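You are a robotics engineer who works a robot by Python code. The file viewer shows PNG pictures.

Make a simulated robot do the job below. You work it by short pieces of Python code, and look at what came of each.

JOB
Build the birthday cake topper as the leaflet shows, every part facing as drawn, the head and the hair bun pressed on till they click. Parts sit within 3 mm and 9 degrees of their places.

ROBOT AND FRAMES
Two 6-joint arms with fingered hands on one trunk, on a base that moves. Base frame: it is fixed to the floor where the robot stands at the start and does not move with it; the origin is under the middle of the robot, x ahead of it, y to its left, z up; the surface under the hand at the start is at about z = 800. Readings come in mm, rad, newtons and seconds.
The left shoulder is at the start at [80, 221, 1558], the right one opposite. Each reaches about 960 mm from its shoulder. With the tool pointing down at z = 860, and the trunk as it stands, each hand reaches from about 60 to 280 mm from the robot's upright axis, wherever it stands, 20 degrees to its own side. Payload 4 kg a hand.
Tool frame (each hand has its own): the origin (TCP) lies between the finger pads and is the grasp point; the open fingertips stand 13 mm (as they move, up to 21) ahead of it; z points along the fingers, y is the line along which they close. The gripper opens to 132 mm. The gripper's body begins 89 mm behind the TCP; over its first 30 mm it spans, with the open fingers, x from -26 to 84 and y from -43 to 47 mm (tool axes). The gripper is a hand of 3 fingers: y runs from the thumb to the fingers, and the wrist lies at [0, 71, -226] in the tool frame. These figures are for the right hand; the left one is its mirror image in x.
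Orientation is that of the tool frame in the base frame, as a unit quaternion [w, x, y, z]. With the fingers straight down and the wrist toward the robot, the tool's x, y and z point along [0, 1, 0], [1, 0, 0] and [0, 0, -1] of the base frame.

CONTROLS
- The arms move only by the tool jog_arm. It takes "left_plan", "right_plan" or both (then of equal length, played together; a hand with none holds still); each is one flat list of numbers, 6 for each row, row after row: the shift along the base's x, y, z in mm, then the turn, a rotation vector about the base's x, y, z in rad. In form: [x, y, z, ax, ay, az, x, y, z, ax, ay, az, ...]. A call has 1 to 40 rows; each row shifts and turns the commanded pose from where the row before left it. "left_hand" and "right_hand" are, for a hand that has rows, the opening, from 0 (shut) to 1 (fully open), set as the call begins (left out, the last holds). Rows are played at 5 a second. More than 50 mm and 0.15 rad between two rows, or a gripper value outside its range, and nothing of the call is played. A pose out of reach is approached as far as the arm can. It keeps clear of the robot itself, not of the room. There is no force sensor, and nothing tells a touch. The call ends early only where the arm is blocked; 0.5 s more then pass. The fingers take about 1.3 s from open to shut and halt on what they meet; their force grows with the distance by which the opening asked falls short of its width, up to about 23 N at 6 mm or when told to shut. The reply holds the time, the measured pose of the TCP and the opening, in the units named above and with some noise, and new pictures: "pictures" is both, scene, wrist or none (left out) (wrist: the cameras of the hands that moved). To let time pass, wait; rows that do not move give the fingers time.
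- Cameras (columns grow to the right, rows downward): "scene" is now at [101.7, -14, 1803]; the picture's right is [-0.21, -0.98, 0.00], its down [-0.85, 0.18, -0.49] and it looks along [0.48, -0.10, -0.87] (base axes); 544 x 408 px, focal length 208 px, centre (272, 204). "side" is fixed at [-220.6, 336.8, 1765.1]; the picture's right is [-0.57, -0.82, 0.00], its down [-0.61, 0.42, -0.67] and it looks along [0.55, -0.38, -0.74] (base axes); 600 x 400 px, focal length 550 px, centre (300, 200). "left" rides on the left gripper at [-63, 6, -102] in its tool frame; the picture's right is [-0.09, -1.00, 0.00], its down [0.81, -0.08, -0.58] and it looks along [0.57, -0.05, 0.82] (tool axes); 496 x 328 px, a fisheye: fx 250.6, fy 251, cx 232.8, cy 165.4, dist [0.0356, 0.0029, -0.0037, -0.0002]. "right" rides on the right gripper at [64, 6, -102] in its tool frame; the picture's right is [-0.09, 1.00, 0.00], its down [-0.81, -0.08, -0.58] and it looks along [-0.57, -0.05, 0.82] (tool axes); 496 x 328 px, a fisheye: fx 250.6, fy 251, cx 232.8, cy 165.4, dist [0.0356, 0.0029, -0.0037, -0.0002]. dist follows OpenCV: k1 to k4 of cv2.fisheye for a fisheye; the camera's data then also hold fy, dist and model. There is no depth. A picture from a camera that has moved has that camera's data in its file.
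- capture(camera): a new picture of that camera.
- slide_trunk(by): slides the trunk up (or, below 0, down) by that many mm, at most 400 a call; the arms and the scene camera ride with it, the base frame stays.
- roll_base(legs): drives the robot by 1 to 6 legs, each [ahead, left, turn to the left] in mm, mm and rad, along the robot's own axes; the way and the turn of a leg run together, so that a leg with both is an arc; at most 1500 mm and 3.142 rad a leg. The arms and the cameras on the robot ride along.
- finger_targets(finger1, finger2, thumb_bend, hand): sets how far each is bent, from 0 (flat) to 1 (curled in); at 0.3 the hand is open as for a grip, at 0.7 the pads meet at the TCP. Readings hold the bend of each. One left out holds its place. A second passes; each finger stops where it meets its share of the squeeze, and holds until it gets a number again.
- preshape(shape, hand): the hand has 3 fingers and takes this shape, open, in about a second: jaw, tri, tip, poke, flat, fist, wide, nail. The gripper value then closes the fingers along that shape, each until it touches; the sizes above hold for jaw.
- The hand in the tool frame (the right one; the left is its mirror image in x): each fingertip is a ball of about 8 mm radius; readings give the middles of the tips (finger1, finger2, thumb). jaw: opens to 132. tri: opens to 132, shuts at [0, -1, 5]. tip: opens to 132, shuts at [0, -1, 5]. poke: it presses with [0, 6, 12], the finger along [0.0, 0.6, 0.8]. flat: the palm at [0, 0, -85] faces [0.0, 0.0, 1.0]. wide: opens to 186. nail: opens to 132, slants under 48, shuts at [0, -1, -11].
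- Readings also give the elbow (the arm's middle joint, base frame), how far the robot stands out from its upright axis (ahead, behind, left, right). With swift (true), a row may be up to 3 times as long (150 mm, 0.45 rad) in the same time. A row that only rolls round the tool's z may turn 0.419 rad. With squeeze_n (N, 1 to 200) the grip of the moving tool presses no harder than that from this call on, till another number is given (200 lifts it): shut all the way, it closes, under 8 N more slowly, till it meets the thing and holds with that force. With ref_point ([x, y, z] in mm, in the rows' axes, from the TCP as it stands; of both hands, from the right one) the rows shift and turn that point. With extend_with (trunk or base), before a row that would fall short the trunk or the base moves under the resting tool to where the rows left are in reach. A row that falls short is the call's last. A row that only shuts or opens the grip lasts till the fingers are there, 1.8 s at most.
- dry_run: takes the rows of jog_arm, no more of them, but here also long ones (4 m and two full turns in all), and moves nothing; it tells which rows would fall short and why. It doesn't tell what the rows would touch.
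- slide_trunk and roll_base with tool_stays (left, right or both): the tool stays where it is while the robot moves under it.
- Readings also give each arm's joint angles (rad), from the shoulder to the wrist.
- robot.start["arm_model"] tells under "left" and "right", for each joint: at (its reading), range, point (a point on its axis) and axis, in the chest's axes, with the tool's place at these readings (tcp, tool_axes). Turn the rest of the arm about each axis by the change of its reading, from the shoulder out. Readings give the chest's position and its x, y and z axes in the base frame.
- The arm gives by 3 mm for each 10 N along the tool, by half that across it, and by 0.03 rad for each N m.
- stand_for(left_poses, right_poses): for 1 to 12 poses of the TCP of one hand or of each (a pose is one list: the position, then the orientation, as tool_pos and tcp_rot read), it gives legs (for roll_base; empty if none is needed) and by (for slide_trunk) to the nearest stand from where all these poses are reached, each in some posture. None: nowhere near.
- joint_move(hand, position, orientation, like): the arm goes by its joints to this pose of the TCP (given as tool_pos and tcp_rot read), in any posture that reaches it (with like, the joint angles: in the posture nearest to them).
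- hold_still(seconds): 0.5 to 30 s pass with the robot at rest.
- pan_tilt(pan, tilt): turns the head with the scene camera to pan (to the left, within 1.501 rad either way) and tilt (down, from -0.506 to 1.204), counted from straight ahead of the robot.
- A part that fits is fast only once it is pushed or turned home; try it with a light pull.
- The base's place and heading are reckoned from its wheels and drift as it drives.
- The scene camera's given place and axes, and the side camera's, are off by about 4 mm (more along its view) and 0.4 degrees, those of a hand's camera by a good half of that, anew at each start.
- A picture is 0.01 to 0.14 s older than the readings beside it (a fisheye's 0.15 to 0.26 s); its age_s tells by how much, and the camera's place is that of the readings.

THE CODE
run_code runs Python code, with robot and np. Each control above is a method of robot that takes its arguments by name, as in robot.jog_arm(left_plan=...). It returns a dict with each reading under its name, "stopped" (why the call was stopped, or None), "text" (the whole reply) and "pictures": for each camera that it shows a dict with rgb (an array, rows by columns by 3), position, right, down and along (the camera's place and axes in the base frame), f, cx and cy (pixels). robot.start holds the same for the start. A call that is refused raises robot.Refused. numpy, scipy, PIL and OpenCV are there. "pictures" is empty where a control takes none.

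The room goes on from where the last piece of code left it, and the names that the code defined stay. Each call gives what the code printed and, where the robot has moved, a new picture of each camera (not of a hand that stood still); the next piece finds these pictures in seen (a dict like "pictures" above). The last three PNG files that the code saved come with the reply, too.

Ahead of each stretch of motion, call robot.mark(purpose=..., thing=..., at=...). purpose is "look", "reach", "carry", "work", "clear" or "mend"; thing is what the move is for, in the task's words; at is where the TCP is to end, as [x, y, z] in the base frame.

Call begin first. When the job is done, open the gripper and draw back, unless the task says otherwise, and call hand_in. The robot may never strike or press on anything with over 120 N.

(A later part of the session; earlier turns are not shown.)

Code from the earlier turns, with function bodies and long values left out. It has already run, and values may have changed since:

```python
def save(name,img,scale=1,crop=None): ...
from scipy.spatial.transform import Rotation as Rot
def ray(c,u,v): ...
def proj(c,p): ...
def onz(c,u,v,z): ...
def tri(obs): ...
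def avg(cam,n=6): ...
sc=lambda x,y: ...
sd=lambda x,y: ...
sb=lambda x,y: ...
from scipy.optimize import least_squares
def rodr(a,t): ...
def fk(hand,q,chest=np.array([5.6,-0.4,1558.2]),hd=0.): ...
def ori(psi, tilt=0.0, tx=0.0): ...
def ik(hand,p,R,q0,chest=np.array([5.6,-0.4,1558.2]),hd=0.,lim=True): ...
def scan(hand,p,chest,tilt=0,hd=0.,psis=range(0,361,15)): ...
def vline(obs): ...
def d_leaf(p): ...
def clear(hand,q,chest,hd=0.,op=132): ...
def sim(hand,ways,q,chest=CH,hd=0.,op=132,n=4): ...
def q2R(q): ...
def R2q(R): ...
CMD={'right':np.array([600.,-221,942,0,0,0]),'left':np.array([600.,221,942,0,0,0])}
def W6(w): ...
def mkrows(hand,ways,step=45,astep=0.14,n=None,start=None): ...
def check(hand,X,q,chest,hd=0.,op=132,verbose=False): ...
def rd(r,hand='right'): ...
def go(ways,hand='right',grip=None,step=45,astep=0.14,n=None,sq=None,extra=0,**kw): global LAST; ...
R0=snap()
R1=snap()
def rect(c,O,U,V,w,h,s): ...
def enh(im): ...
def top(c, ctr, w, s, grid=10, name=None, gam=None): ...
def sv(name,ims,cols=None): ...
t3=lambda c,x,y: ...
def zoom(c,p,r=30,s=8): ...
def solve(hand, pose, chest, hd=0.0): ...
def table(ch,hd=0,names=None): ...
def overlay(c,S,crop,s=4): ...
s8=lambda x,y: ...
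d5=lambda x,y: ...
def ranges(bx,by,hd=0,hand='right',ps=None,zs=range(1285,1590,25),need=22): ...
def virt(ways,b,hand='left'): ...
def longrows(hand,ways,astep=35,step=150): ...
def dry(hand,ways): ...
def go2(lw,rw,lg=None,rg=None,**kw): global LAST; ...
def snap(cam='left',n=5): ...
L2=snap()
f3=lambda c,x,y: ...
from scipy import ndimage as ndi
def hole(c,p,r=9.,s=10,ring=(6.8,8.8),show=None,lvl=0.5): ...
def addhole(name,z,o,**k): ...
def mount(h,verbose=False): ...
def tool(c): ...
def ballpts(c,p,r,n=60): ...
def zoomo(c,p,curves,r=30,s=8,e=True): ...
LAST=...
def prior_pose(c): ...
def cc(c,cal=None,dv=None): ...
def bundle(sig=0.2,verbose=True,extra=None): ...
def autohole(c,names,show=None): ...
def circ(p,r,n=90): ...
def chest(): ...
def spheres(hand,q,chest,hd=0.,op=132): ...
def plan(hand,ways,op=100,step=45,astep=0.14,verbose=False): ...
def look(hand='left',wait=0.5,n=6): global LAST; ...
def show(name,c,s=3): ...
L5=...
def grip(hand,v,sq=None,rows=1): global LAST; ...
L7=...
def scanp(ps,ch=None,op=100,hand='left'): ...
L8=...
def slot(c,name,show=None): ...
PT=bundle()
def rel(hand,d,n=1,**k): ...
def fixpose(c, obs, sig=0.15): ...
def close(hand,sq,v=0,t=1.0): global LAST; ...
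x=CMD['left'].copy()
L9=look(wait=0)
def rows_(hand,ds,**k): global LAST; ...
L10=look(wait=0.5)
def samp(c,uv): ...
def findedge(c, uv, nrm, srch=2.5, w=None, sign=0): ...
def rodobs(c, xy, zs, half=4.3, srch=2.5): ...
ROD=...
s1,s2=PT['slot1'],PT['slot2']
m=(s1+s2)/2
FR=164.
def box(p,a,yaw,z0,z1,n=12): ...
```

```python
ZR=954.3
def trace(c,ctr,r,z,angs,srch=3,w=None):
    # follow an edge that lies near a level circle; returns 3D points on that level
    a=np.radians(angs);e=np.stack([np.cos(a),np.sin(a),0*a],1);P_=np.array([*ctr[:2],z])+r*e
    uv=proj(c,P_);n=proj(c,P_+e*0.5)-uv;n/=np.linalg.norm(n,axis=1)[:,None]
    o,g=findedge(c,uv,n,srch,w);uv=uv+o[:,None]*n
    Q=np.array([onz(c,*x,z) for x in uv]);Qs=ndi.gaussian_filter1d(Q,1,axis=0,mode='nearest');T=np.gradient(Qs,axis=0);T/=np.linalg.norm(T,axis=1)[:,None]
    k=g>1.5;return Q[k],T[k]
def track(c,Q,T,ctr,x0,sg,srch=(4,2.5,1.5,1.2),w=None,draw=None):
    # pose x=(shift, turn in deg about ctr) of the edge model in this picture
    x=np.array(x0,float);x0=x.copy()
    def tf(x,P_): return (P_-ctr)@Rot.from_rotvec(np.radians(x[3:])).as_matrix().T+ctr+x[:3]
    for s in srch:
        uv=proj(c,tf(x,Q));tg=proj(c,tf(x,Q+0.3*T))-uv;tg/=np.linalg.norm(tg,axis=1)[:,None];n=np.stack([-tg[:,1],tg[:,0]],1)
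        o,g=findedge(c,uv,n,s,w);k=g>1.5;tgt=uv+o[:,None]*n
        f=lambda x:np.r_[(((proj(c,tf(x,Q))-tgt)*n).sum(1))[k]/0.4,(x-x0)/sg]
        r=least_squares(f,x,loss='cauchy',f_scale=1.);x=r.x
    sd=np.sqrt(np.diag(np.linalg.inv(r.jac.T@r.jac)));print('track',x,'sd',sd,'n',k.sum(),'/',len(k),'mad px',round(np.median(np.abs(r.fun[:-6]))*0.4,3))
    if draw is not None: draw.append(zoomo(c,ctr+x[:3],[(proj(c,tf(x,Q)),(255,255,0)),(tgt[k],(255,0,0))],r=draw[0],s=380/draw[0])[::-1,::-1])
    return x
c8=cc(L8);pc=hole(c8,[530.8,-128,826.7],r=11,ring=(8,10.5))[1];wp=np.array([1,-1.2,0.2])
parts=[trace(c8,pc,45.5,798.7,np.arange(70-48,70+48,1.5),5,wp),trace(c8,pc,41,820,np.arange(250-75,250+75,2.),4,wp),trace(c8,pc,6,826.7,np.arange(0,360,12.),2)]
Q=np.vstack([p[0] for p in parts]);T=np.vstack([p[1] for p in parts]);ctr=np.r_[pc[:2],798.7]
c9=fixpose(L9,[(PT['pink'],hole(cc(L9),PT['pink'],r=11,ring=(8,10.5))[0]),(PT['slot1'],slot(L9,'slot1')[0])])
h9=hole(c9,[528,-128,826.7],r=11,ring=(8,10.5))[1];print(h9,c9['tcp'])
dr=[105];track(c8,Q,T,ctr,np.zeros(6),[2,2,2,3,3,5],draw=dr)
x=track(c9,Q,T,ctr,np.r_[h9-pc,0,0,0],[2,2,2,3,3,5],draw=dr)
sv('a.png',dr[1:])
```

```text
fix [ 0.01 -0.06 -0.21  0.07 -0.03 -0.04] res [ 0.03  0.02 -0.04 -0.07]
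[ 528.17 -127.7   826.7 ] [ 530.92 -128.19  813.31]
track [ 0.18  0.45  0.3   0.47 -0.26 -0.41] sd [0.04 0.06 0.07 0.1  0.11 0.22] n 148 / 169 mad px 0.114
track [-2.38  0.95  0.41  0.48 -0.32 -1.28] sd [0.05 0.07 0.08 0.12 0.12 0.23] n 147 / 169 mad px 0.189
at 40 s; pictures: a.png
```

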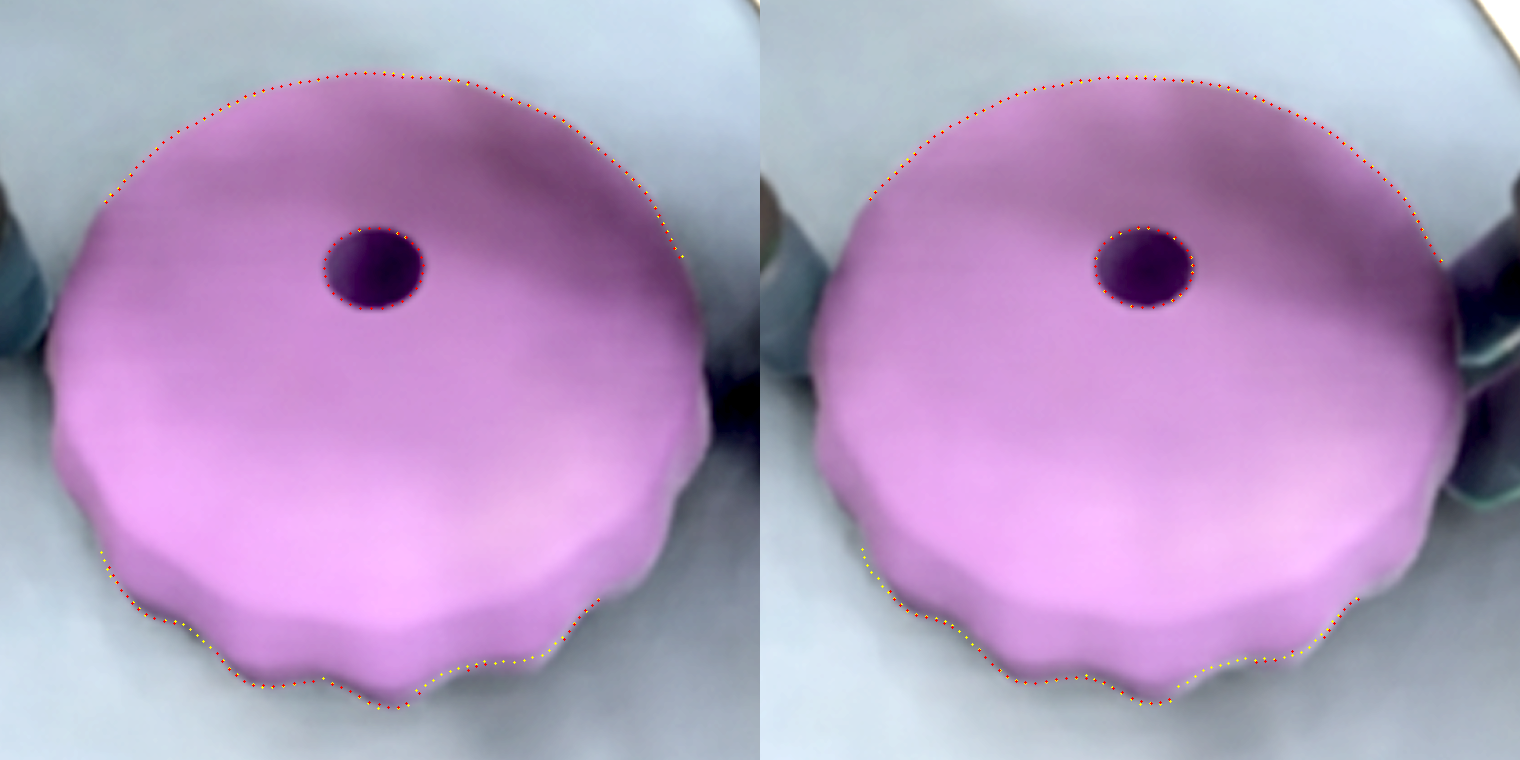

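```python
HELD=c9['Rt'].T@(np.array([528.2,-127.6,798.7])-c9['tcp']);print('held',HELD)
ZB=818.8
def fitc(Q):
    f=lambda x:np.hypot(Q[:,0]-x[0],Q[:,1]-x[1])-x[2]
    r=least_squares(f,[*Q[:,:2].mean(0),np.ptp(Q[:,0])/2],loss='cauchy',f_scale=0.3);return r.x,np.median(np.abs(r.fun))
for nm,c,angs in [('R0',R0,np.arange(0,360,4.)),('R1',R1,np.arange(0,360,4.)),('L7',L7,np.r_[np.arange(-60,200,4.)])]:
    Q,T=trace(cc(c),[596,-388.7],75,ZB,angs,3);print(nm,fitc(Q))
def smooth(ways,hand='left',vmax=35,**k): return go(ways,hand,step=vmax,**k)
def target(hand,pt,psi,tilt=0,tx=0,held=None):
    # TCP pose that puts the held point on pt
    return np.r_[np.array(pt,float)-ori(psi,tilt,tx)@(HELD if held is None else held),psi,tilt,tx]
tg=target('left',[*ROD,ZR+7],-200)
w=[(532,-131,850,-200),(560,-215,945,-200),(600,-335,985,-200),tg+W6((0.3,0.8,-1))]
print(tg)
if plan('left',w,step=32):
    go(w,'left',step=32)
    L11=look(wait=0.7,n=8);show('a.png',L11)
```

```text
held [ 0.42  2.64 14.63]
R0 (array([ 595.57, -387.94,   74.89]), np.float64(0.1273750988784883))
R1 (array([ 595.56, -388.02,   74.91]), np.float64(0.14219733350205388))
L7 (array([ 595.72, -387.89,   75.07]), np.float64(0.09982927719217116))
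[ 615.95 -394.04  975.93 -200.      0.      0.  ]
12 rows; clear [ 26. 182.  35.] err 0.1 q [-0.99  0.39  1.21 -0.49 -1.09 -2.32] | every row is in reach
t 43.2 stop None pos [617.3, -393.8, 974.4] dpos [ 1.05 -0.56 -0.53] drot [ 0.22  0.29 -0.36] open 82.0 chest [202.8, -131.9, 1557.6] q [-0.99  0.39  1.22 -0.48 -1.1  -2.33]
look [ 617.99 -394.58  973.54] d [ 1.74 -1.33 -1.39] drot [ 0.17  0.22 -0.32] open 82.0 tips [[-11.6, 52.7, 4.7], [13.0, 52.1, 4.5], [0.2, -49.2, 3.6]] chest z 1557.6
at 44 s; pictures: scene, left, side, a.png
```

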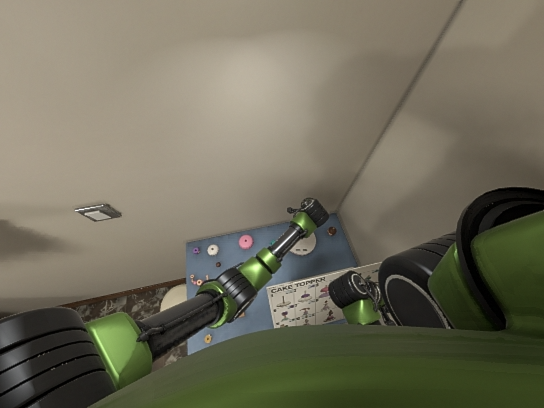

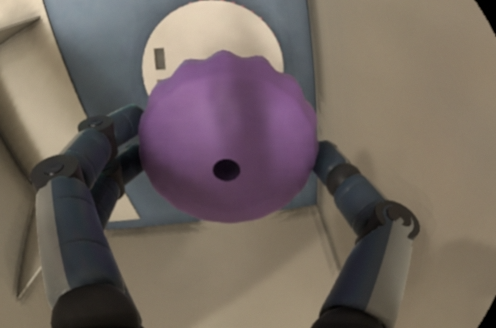

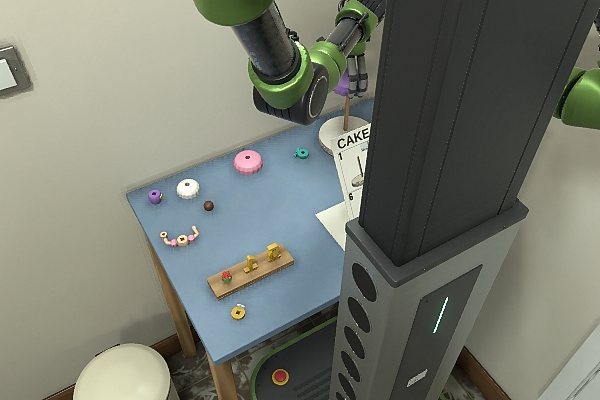

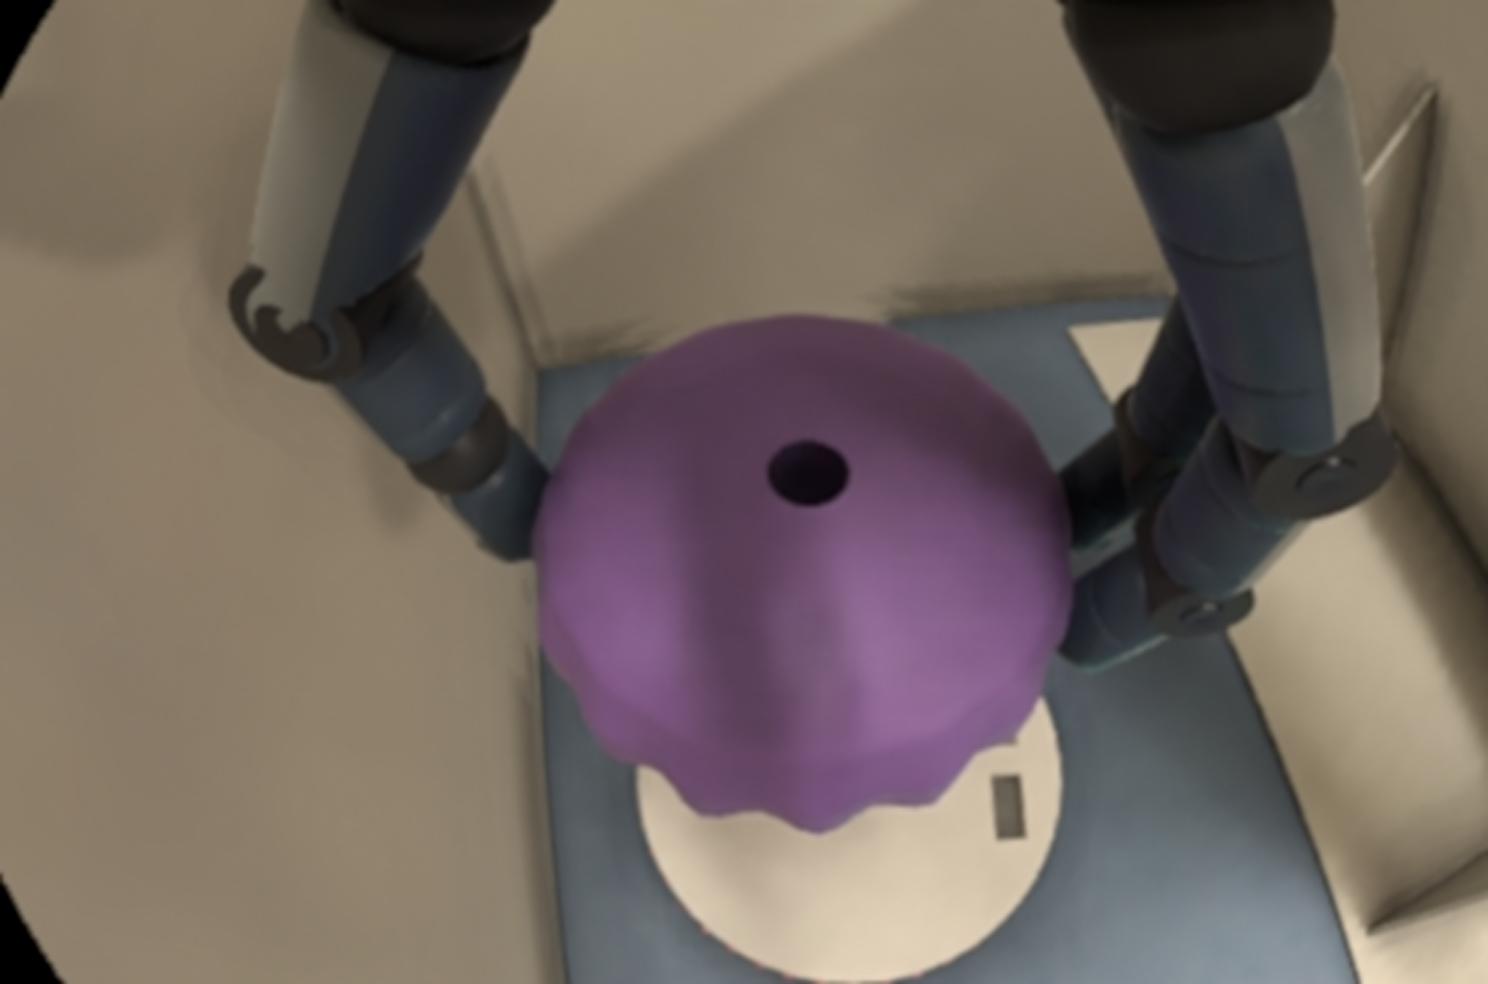

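```python
BC=np.array([595.62,-387.95]);BR=74.97
def basemodel():
    a=np.radians(np.arange(0,360,3.));e=np.stack([np.cos(a),np.sin(a),0*a],1)
    Q=[np.r_[BC,ZB]+BR*e];N=[e]
    f=np.array([np.cos(np.radians(FR)),np.sin(np.radians(FR)),0]);l=np.array([-f[1],f[0],0])
    for s in (PT['slot1'],PT['slot2']):
        s=np.r_[s[:2],ZB]
        for sg in (-1,1):
            t=np.linspace(-8,8,5)[:,None];Q.append(s+sg*5.3*f+t*l);N.append(np.tile(-sg*f,(5,1)))
            t=np.linspace(-2,2,2)[:,None];Q.append(s+sg*11.3*l+t*f);N.append(np.tile(-sg*l,(2,1)))
    return np.vstack(Q),np.vstack(N)
def locate(c,draw=None,mask=None,rodz=None,verbose=True):
    Q,N=basemodel();T=np.cross(N,[0,0,1]);d=np.zeros(6);sg=np.array([.8,.8,.6,.07,.07,.07])
    for s in (3,1.8,1.2):
        k_=cc(c,None,d);uv=proj(k_,Q);tg=proj(k_,Q+.3*T)-uv;tg/=np.linalg.norm(tg,axis=1)[:,None];n=np.stack([-tg[:,1],tg[:,0]],1)
        n*=np.sign(((proj(k_,Q+.3*N)-uv)*n).sum(1))[:,None]
        o,g=findedge(c,uv,n,s,np.array([1,1,.5])/1.5,-1);tgt=uv+o[:,None]*n
        ci=samp(c,tgt-2.2*n);co=samp(c,tgt+2.2*n);sat=lambda x:(x.max(1)-x.min(1))/np.maximum(x.max(1),1)
        k=(g>4)&(uv[:,0]>4)&(uv[:,0]<485)&(uv[:,1]>3)&(uv[:,1]<324)&(ci[:,0]>=ci[:,2])&(sat(ci)<0.33)&(ci[:,1]>90)&(ci[:,1]>=ci[:,2]-2)&(sat(co)<0.42)&(co[:,1]>0.2*ci[:,1])
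        if mask is not None: k&=mask(Q,uv)
        RP=np.zeros((0,3))
        if rodz is not None:
            z,m,w,lat=rodobs(k_,ROD,rodz);RP=np.c_[np.tile(ROD,(len(z),1)),z];ruv=proj(k_,RP+np.c_[m[:,None]*lat,0*z]);rn=ruv-proj(k_,RP+np.c_[(m[:,None]-1)*lat,0*z]);tg=proj(k_,RP+[0,0,1])-proj(k_,RP);rn=np.stack([-tg[:,1],tg[:,0]],1);rn/=np.linalg.norm(rn,axis=1)[:,None]
        def f(d):
            k2=cc(c,None,d);r=[((proj(k2,Q[k])-tgt[k])*n[k]).sum(1)/0.45]
            if len(RP): r.append(((proj(k2,RP)-ruv)*rn).sum(1)/0.4)
            return np.r_[np.concatenate(r),d/sg]
        r=least_squares(f,d,loss='cauchy',f_scale=1.5);d=r.x
    c['dv']=d;k_=cc(c)
    if verbose: print('locate',d,'sd',np.sqrt(np.diag(np.linalg.inv(r.jac.T@r.jac)))[:3],'n',k.sum(),'mad',round(np.median(np.abs(r.fun[:-6]))*.45,3),'tcp',k_['tcp'])
    if draw is not None: draw.append(zoomo(k_,[*BC,ZB],[(proj(k_,Q),(255,255,0)),(tgt[k],(255,0,0))],r=95,s=4,e=False)[::-1,::-1])
    return k_
def status(c,held=None,goal=None):
    p=c['tcp']+c['Rt']@(HELD if held is None else held);g=np.r_[ROD,ZR] if goal is None else np.array(goal)
    print('held point',p,'minus goal',p-g);return p-g
dr=[];c=locate(L11,dr);e=status(c);print(hole(c,c['tcp']+c['Rt']@(HELD-[0,0,28]),r=11,ring=(8,10.5))[0])
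D6=snap('side',8);dr.append(zoom(D6,[*ROD,950],40,9.5))
sv('a.png',dr)
```

```text
locate [-0.46 -0.06  0.77 -0.    0.02  0.02] sd [0.34 0.32 0.36] n 71 mad 0.063 tcp [ 617.51 -394.65  974.32]
held point [ 614.83 -394.09  959.7 ] minus goal [ 1.5  -0.55  5.4 ]
[226.09 169.95]
at 44 s; pictures: a.png
```

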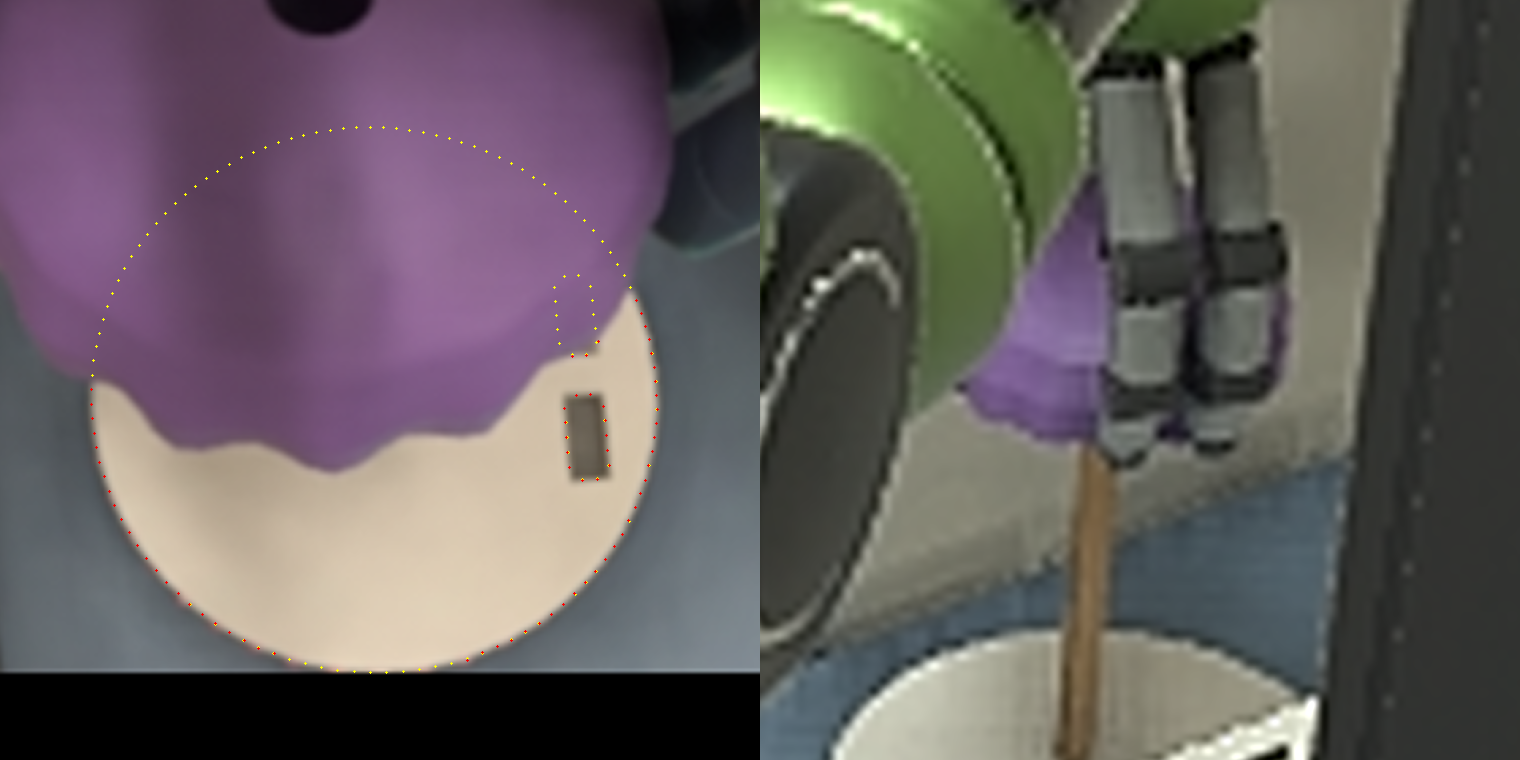

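```python
rel('left',(-1.6,0.5,-3.5),n=2)
L12=look(wait=0.5,n=6);c=locate(L12);e=status(c);print(hole(c,c['tcp']+c['Rt']@(HELD-[0,0,28]),r=11,ring=(8,10.5))[0])
```

```text
t 45.4 stop None pos [615.2, -393.1, 971.8] dpos [ 0.55 -0.36  0.37] drot [ 0.31  0.36 -0.36] open 82.0 chest [203.0, -132.3, 1557.6] q [-1.    0.38  1.23 -0.49 -1.1  -2.32]
look [ 614.95 -392.51  972.33] d [0.29 0.24 0.9 ] drot [ 0.3   0.27 -0.32] open 82.0 tips [[-11.6, 52.7, 4.7], [13.0, 52.1, 4.5], [0.2, -49.2, 3.6]] chest z 1557.6
locate [-0.82 -0.63  0.28 -0.02  0.02  0.01] sd [0.35 0.34 0.34] n 68 mad 0.069 tcp [ 614.1  -393.17  972.64]
held point [ 611.4  -392.58  958.03] minus goal [-1.92  0.96  3.73]
[226.1  169.93]
at 46 s; pictures: scene, left, side
```

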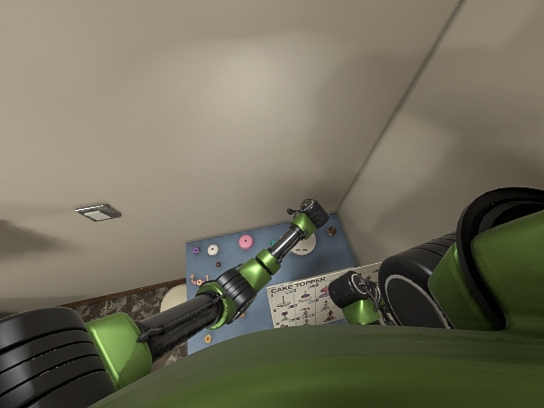

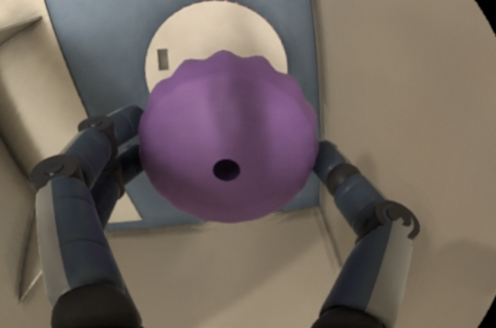

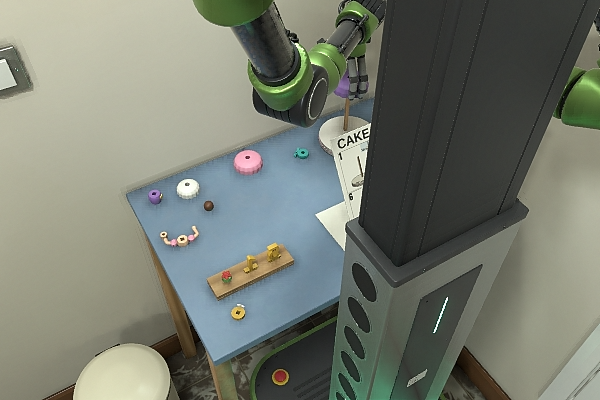

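```python
LOG=[]
def fine(d,hand='left',n=2,wait=0.5,**k):
    rel(hand,d,n=n);v=look(hand,wait=wait,n=5);c=locate(v,**k);LOG.append((CMD[hand].copy(),c['tcp'],np.array(LAST[hand+'_joint angles'])));return c
c=fine((1.2,-0.6,-2));e=status(c);print(hole(c,c['tcp']+c['Rt']@(HELD-[0,0,28]),r=11,ring=(8,10.5))[0])
```

```text
t 46.7 stop None pos [614.4, -394.6, 970.8] dpos [-1.45 -1.26  1.37] drot [ 0.22  0.29 -0.36] open 82.0 chest [203.1, -132.4, 1557.6] q [-1.    0.38  1.22 -0.49 -1.09 -2.32]
look [ 614.94 -394.29  970.48] d [-0.91 -0.95  1.05] drot [ 0.2   0.26 -0.35] open 82.0 tips [[-11.6, 52.7, 4.7], [13.0, 52.1, 4.5], [0.2, -49.2, 3.6]] chest z 1557.6
locate [ 0.28 -0.02  0.1   0.   -0.01  0.01] sd [0.32 0.31 0.31] n 68 mad 0.057 tcp [ 615.25 -394.32  970.58]
held point [ 612.56 -393.74  955.96] minus goal [-0.76 -0.2   1.66]
[226.08 169.94]
at 47 s; pictures: scene, side
```

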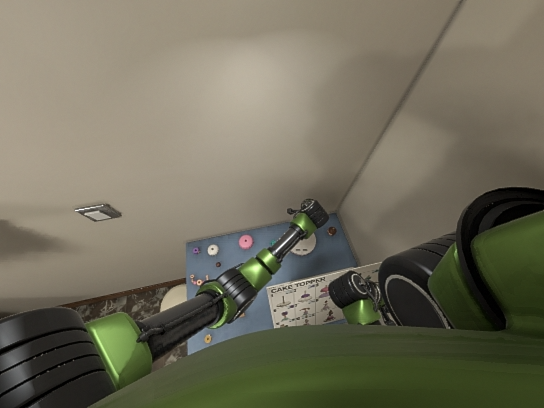

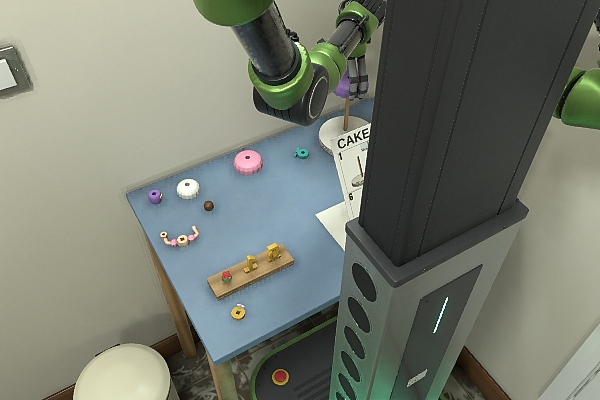

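```python
c=fine((0.7,0.2,-6),n=3);e=status(c);print(hole(c,c['tcp']+c['Rt']@(HELD-[0,0,28]),r=11,ring=(8,10.5))[0])
```

```text
t 48.1 stop None pos [616.0, -394.0, 964.8] dpos [-0.55 -0.86  1.37] drot [ 0.31  0.36 -0.46] open 82.0 chest [203.1, -132.4, 1557.6] q [-0.99  0.38  1.2  -0.49 -1.07 -2.31]
look [ 616.37 -393.49  963.69] d [-0.19 -0.35  0.27] drot [ 0.2   0.34 -0.37] open 82.0 tips [[-11.6, 52.7, 4.7], [13.0, 52.1, 4.5], [0.2, -49.2, 3.6]] chest z 1557.6
locate [-0.14  0.24  0.39  0.01  0.01  0.01] sd [0.31 0.31 0.33] n 68 mad 0.072 tcp [ 616.22 -393.25  964.08]
held point [ 613.51 -392.67  949.47] minus goal [ 0.18  0.87 -4.83]
[226.09 169.93]
at 49 s; pictures: scene, left, side
```

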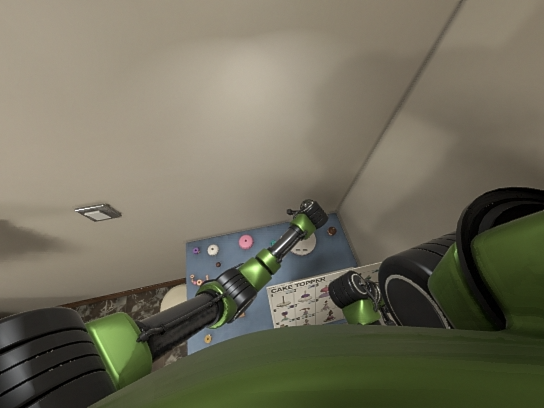

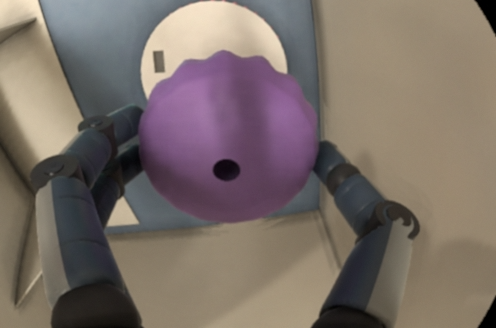

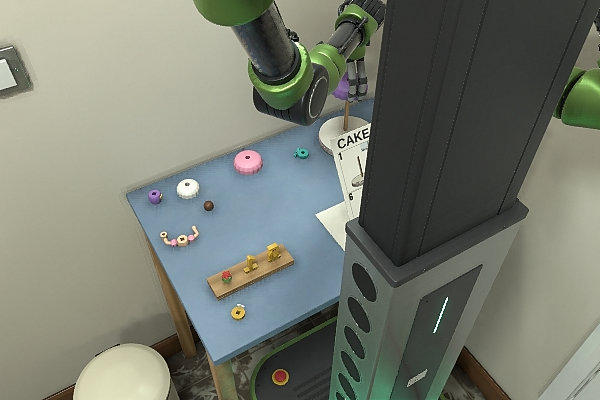

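```python
c=fine((0,-0.6,-32),n=4,wait=0.5);e=status(c);show('a.png',c)
```

```text
t 49.8 stop None pos [615.0, -394.0, 933.8] dpos [-1.55 -0.26  2.37] drot [ 0.24  0.45 -0.46] open 82.0 chest [203.1, -132.4, 1557.6] q [-1.    0.4   1.08 -0.52 -0.99 -2.25]
look [ 614.94 -393.96  933.42] d [-1.62 -0.21  1.99] drot [ 0.23  0.28 -0.43] open 82.0 tips [[-11.6, 52.7, 4.7], [13.0, 52.1, 4.5], [0.2, -49.2, 3.6]] chest z 1557.6
locate [ 0.06 -0.56 -0.4  -0.01 -0.01  0.02] sd [0.28 0.29 0.28] n 67 mad 0.092 tcp [ 615.05 -394.53  933.03]
held point [ 612.35 -393.95  918.41] minus goal [ -0.97  -0.41 -35.89]
at 50 s; pictures: scene, left, side, a.png
```

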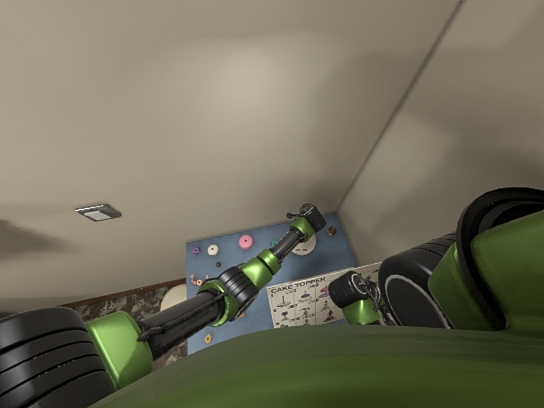

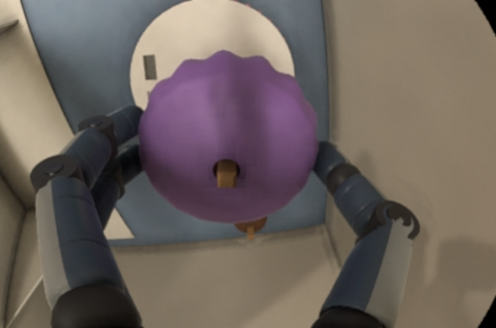

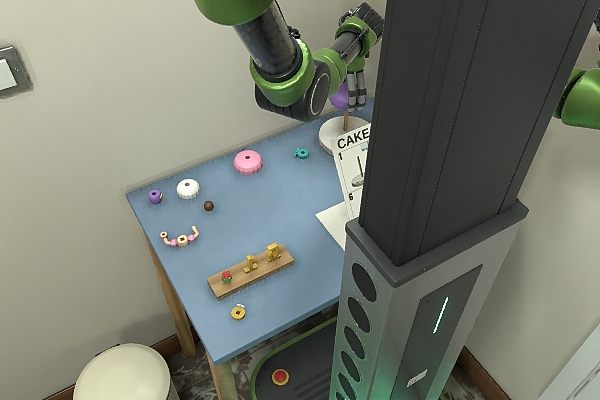

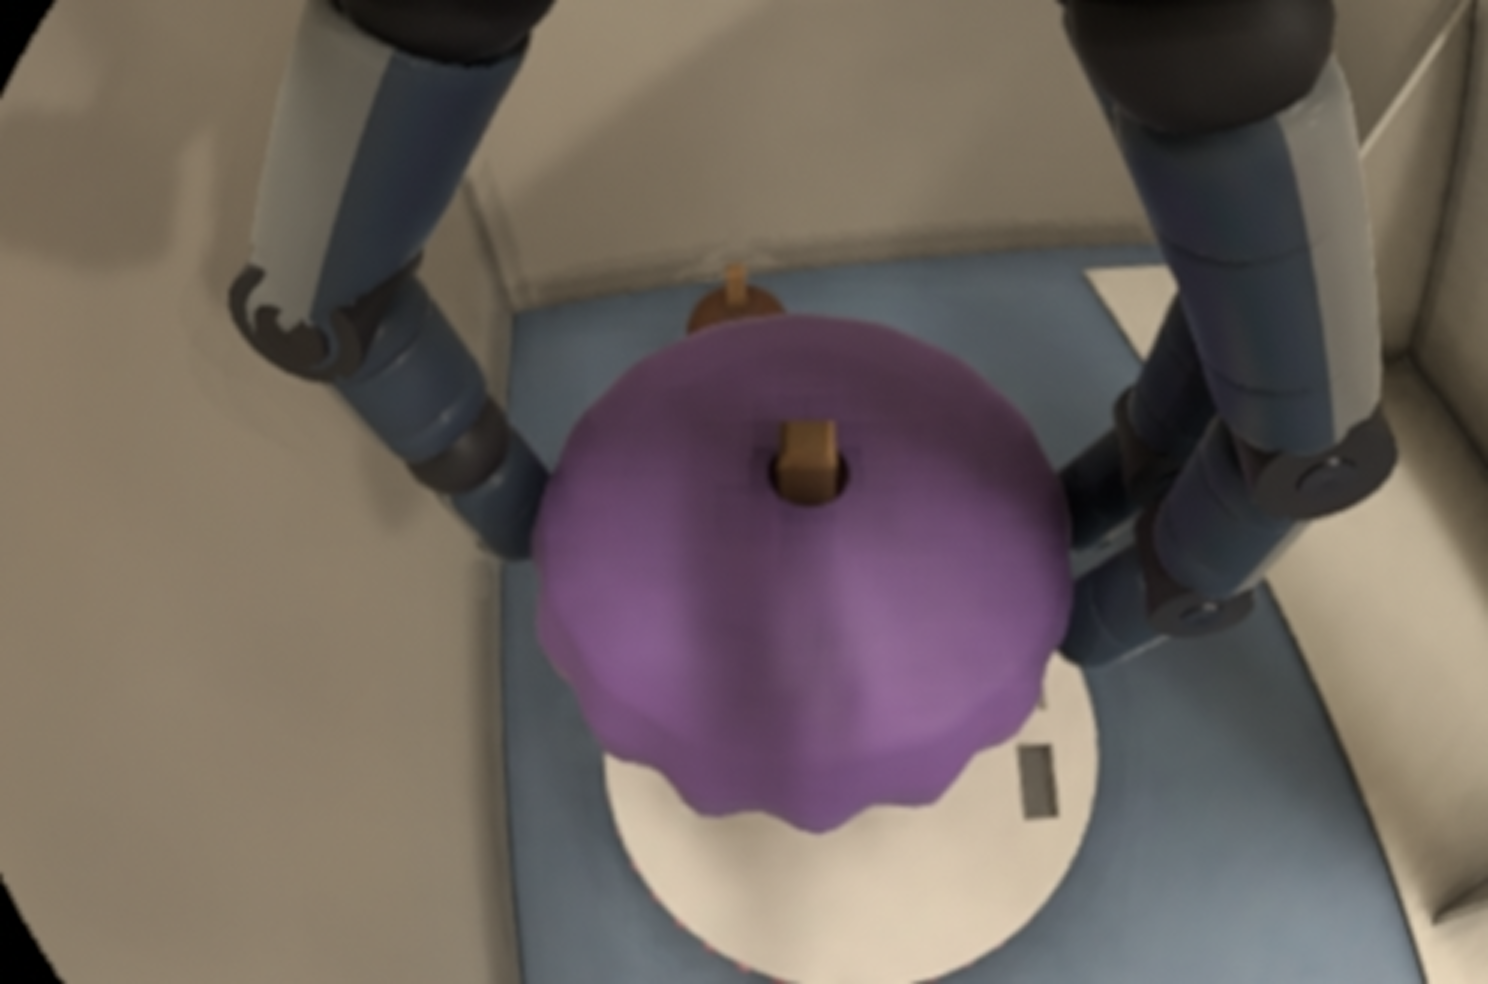

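```python
L14=c['raw']
hp=c['tcp']+c['Rt']@(HELD-[0,0,28]);h=hole(c,hp,r=11,ring=(8,10.5))
sv('a.png',[zoomo(c,[*ROD,950],[(proj(c,box(ROD,3.8,FR,946,ZR-1)),(255,0,0)),(proj(c,circ(hp,6)),(255,255,0))],r=24,s=18)[::-1,::-1],zoomo(c,[*ROD,950],[],r=24,s=18)[::-1,::-1]])
c=fine((1.0,0.3,-59),n=6,wait=0.5);e=status(c);show('b.png',c)
```

```text
t 52.0 stop None pos [616.5, -394.2, 874.4] dpos [-1.05 -0.76  1.97] drot [ 0.22  0.29 -0.46] open 82.0 chest [203.7, -132.2, 1558.4] q [-0.99  0.47  0.79 -0.62 -0.8  -2.1 ]
look [ 616.87 -393.1   873.61] d [-0.69  0.34  1.18] drot [ 0.24  0.27 -0.38] open 82.0 tips [[-11.6, 52.7, 4.7], [13.0, 52.1, 4.5], [0.2, -49.2, 3.6]] chest z 1558.4
locate [-1.13 -0.2   0.51  0.01  0.01  0.02] sd [0.23 0.22 0.21] n 62 mad 0.11 tcp [ 615.75 -393.29  874.12]
held point [ 613.05 -392.71  859.51] minus goal [ -0.27   0.83 -94.79]
at 53 s; pictures: scene, left, side, a.png, b.png
```

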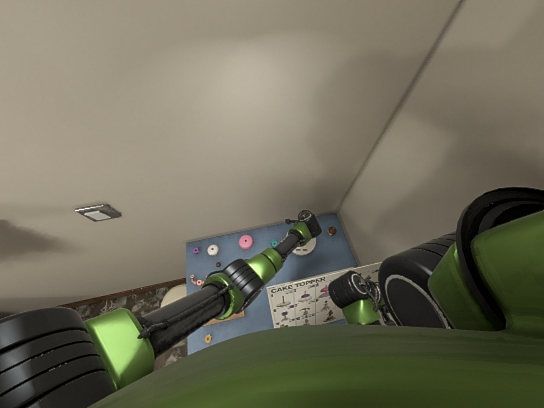

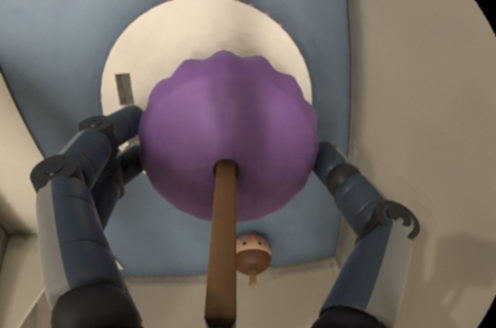

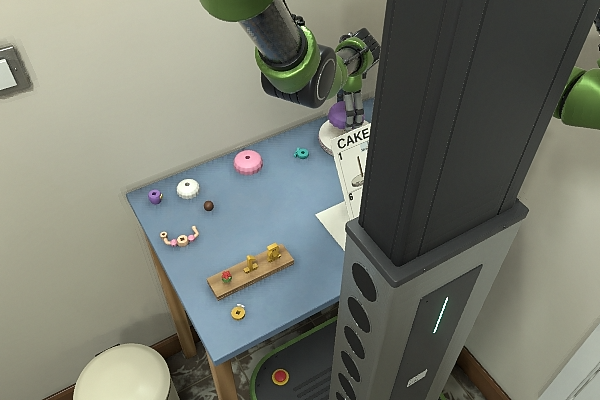

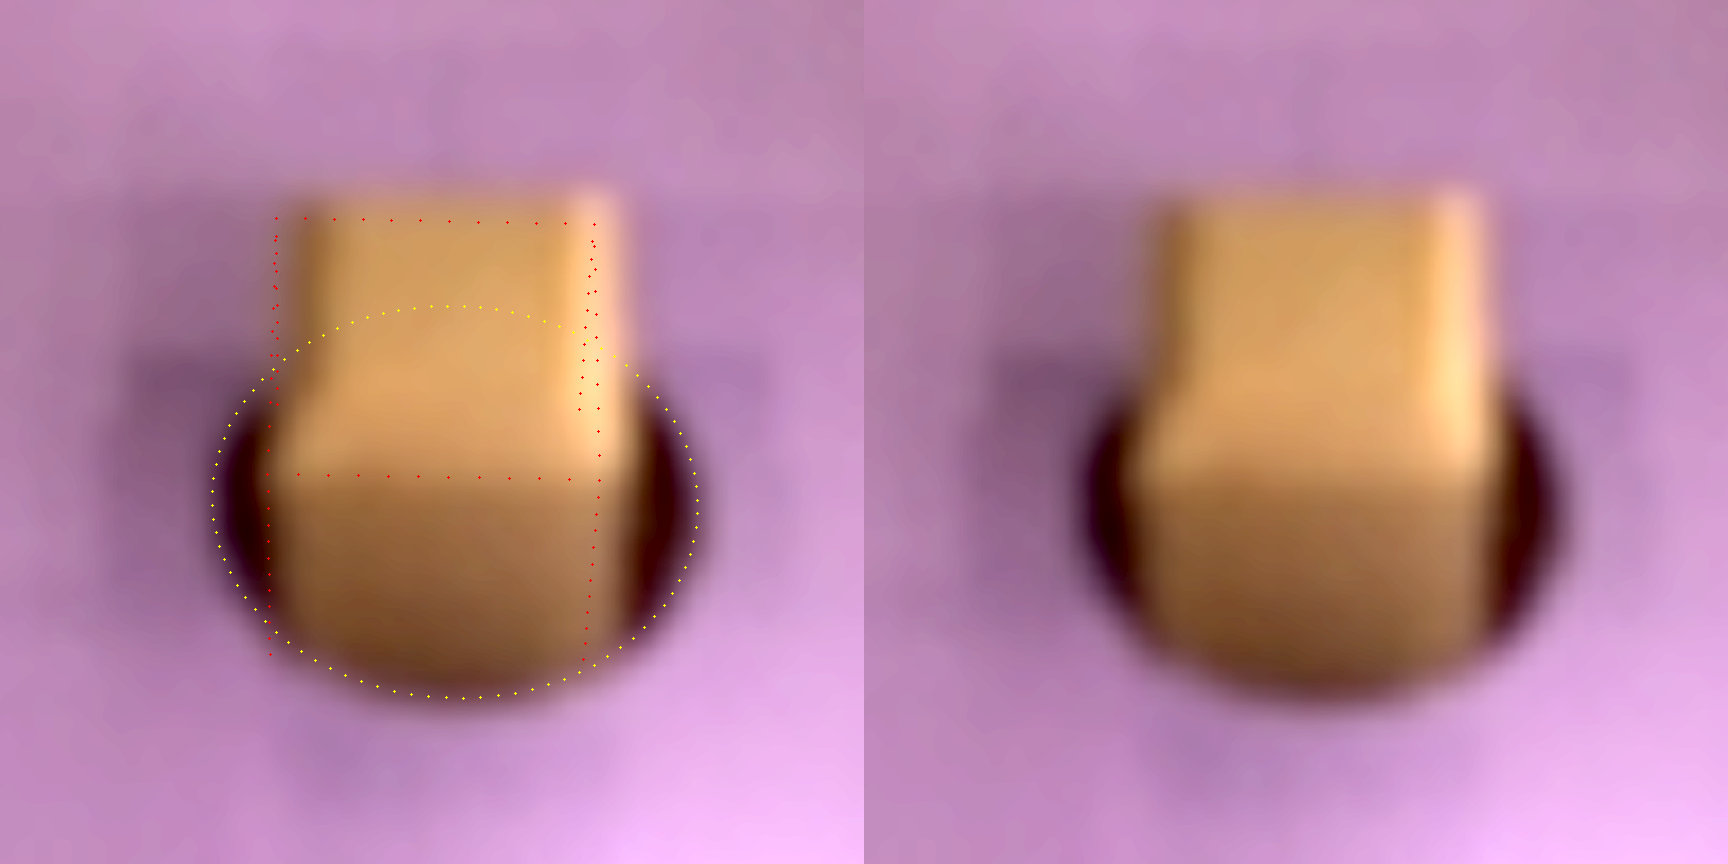

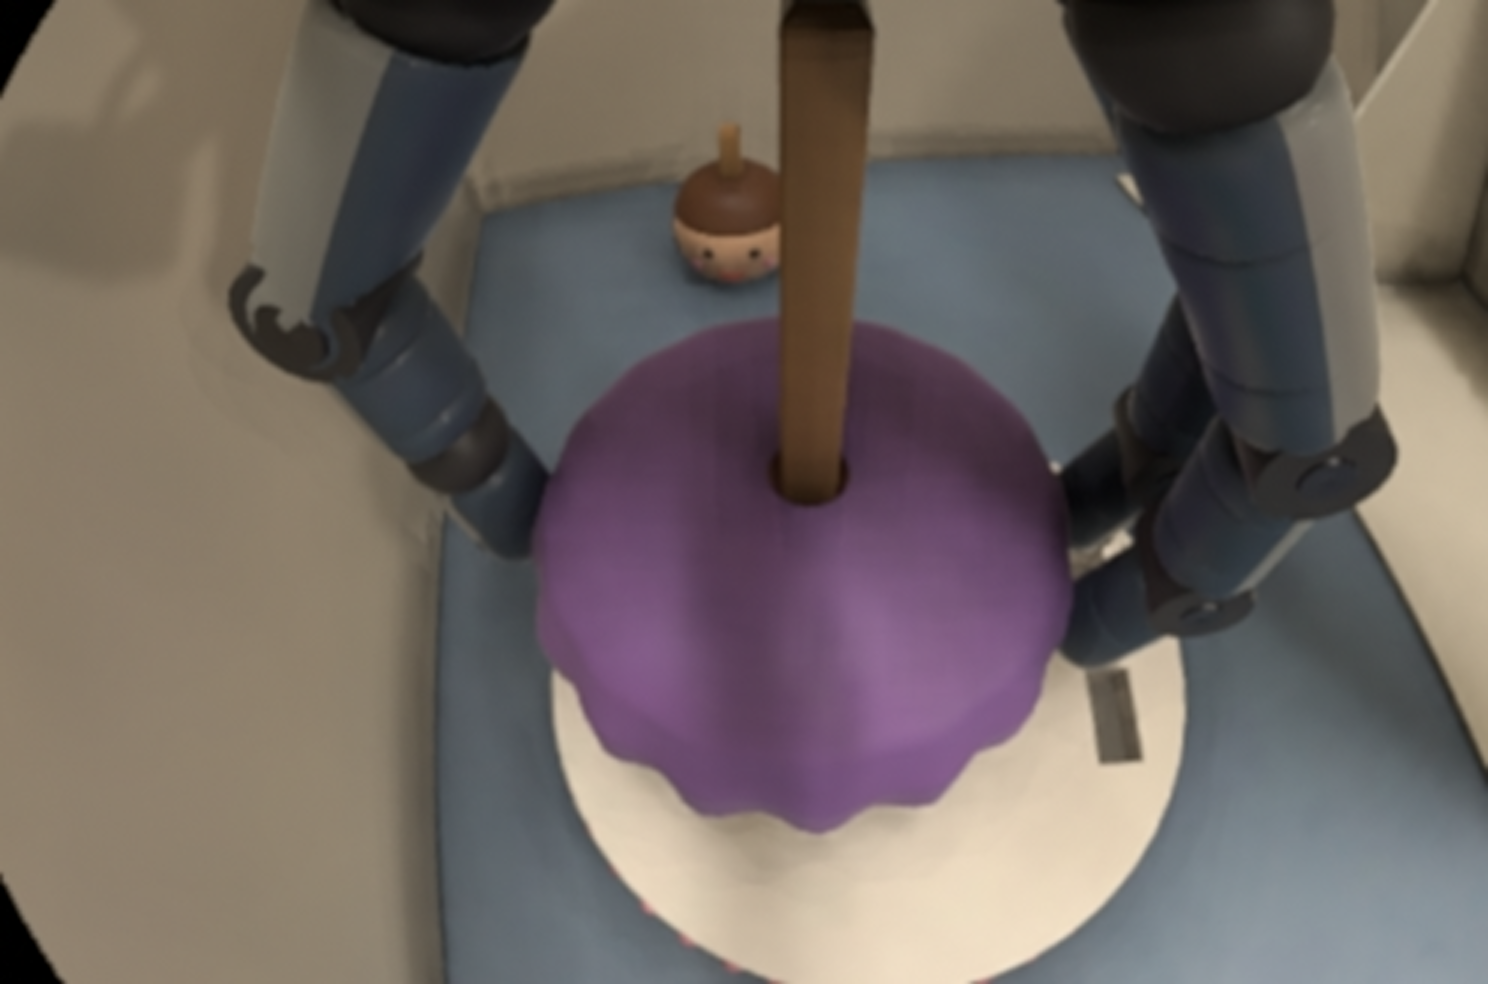

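```python
L15=c['raw']
robot.mark(purpose='clear',thing='purple skirt',at=[617,-393,874])
grip('left',0.72,rows=3)
L16=look(wait=0);show('a.png',L16)
w=[(622,-340,884,-196),(640,-220,885,-150),(662,-128,858,-122),(663.8,-123.8,812.5,-122)]
plan('left',w,op=95)
```

```text
t 54.0 stop None pos [617.0, -394.1, 874.3] dpos [-0.55 -0.66  1.87] drot [ 0.22  0.29 -0.46] open 96.3 chest [203.5, -132.0, 1558.4] q [-0.99  0.48  0.78 -0.62 -0.8  -2.1 ]
[[-12.3, 56.3, 4.9], [11.6, 55.5, 4.8], [0.2, -56.9, 4.1]] [0.41, 0.41, 0.41]
look [ 616.19 -393.49  873.88] d [-1.36 -0.04  1.45] drot [ 0.2   0.24 -0.39] open 96.3 tips [[-12.3, 56.3, 4.9], [11.6, 55.5, 4.8], [0.2, -56.9, 4.1]] chest z 1558.4
14 rows; clear [ 17. 182.  60.] err 0.2 q [-0.61  0.24  0.94 -0.71 -1.35 -1.23] | every row is in reach
at 54 s; pictures: scene, left, side, a.png
```

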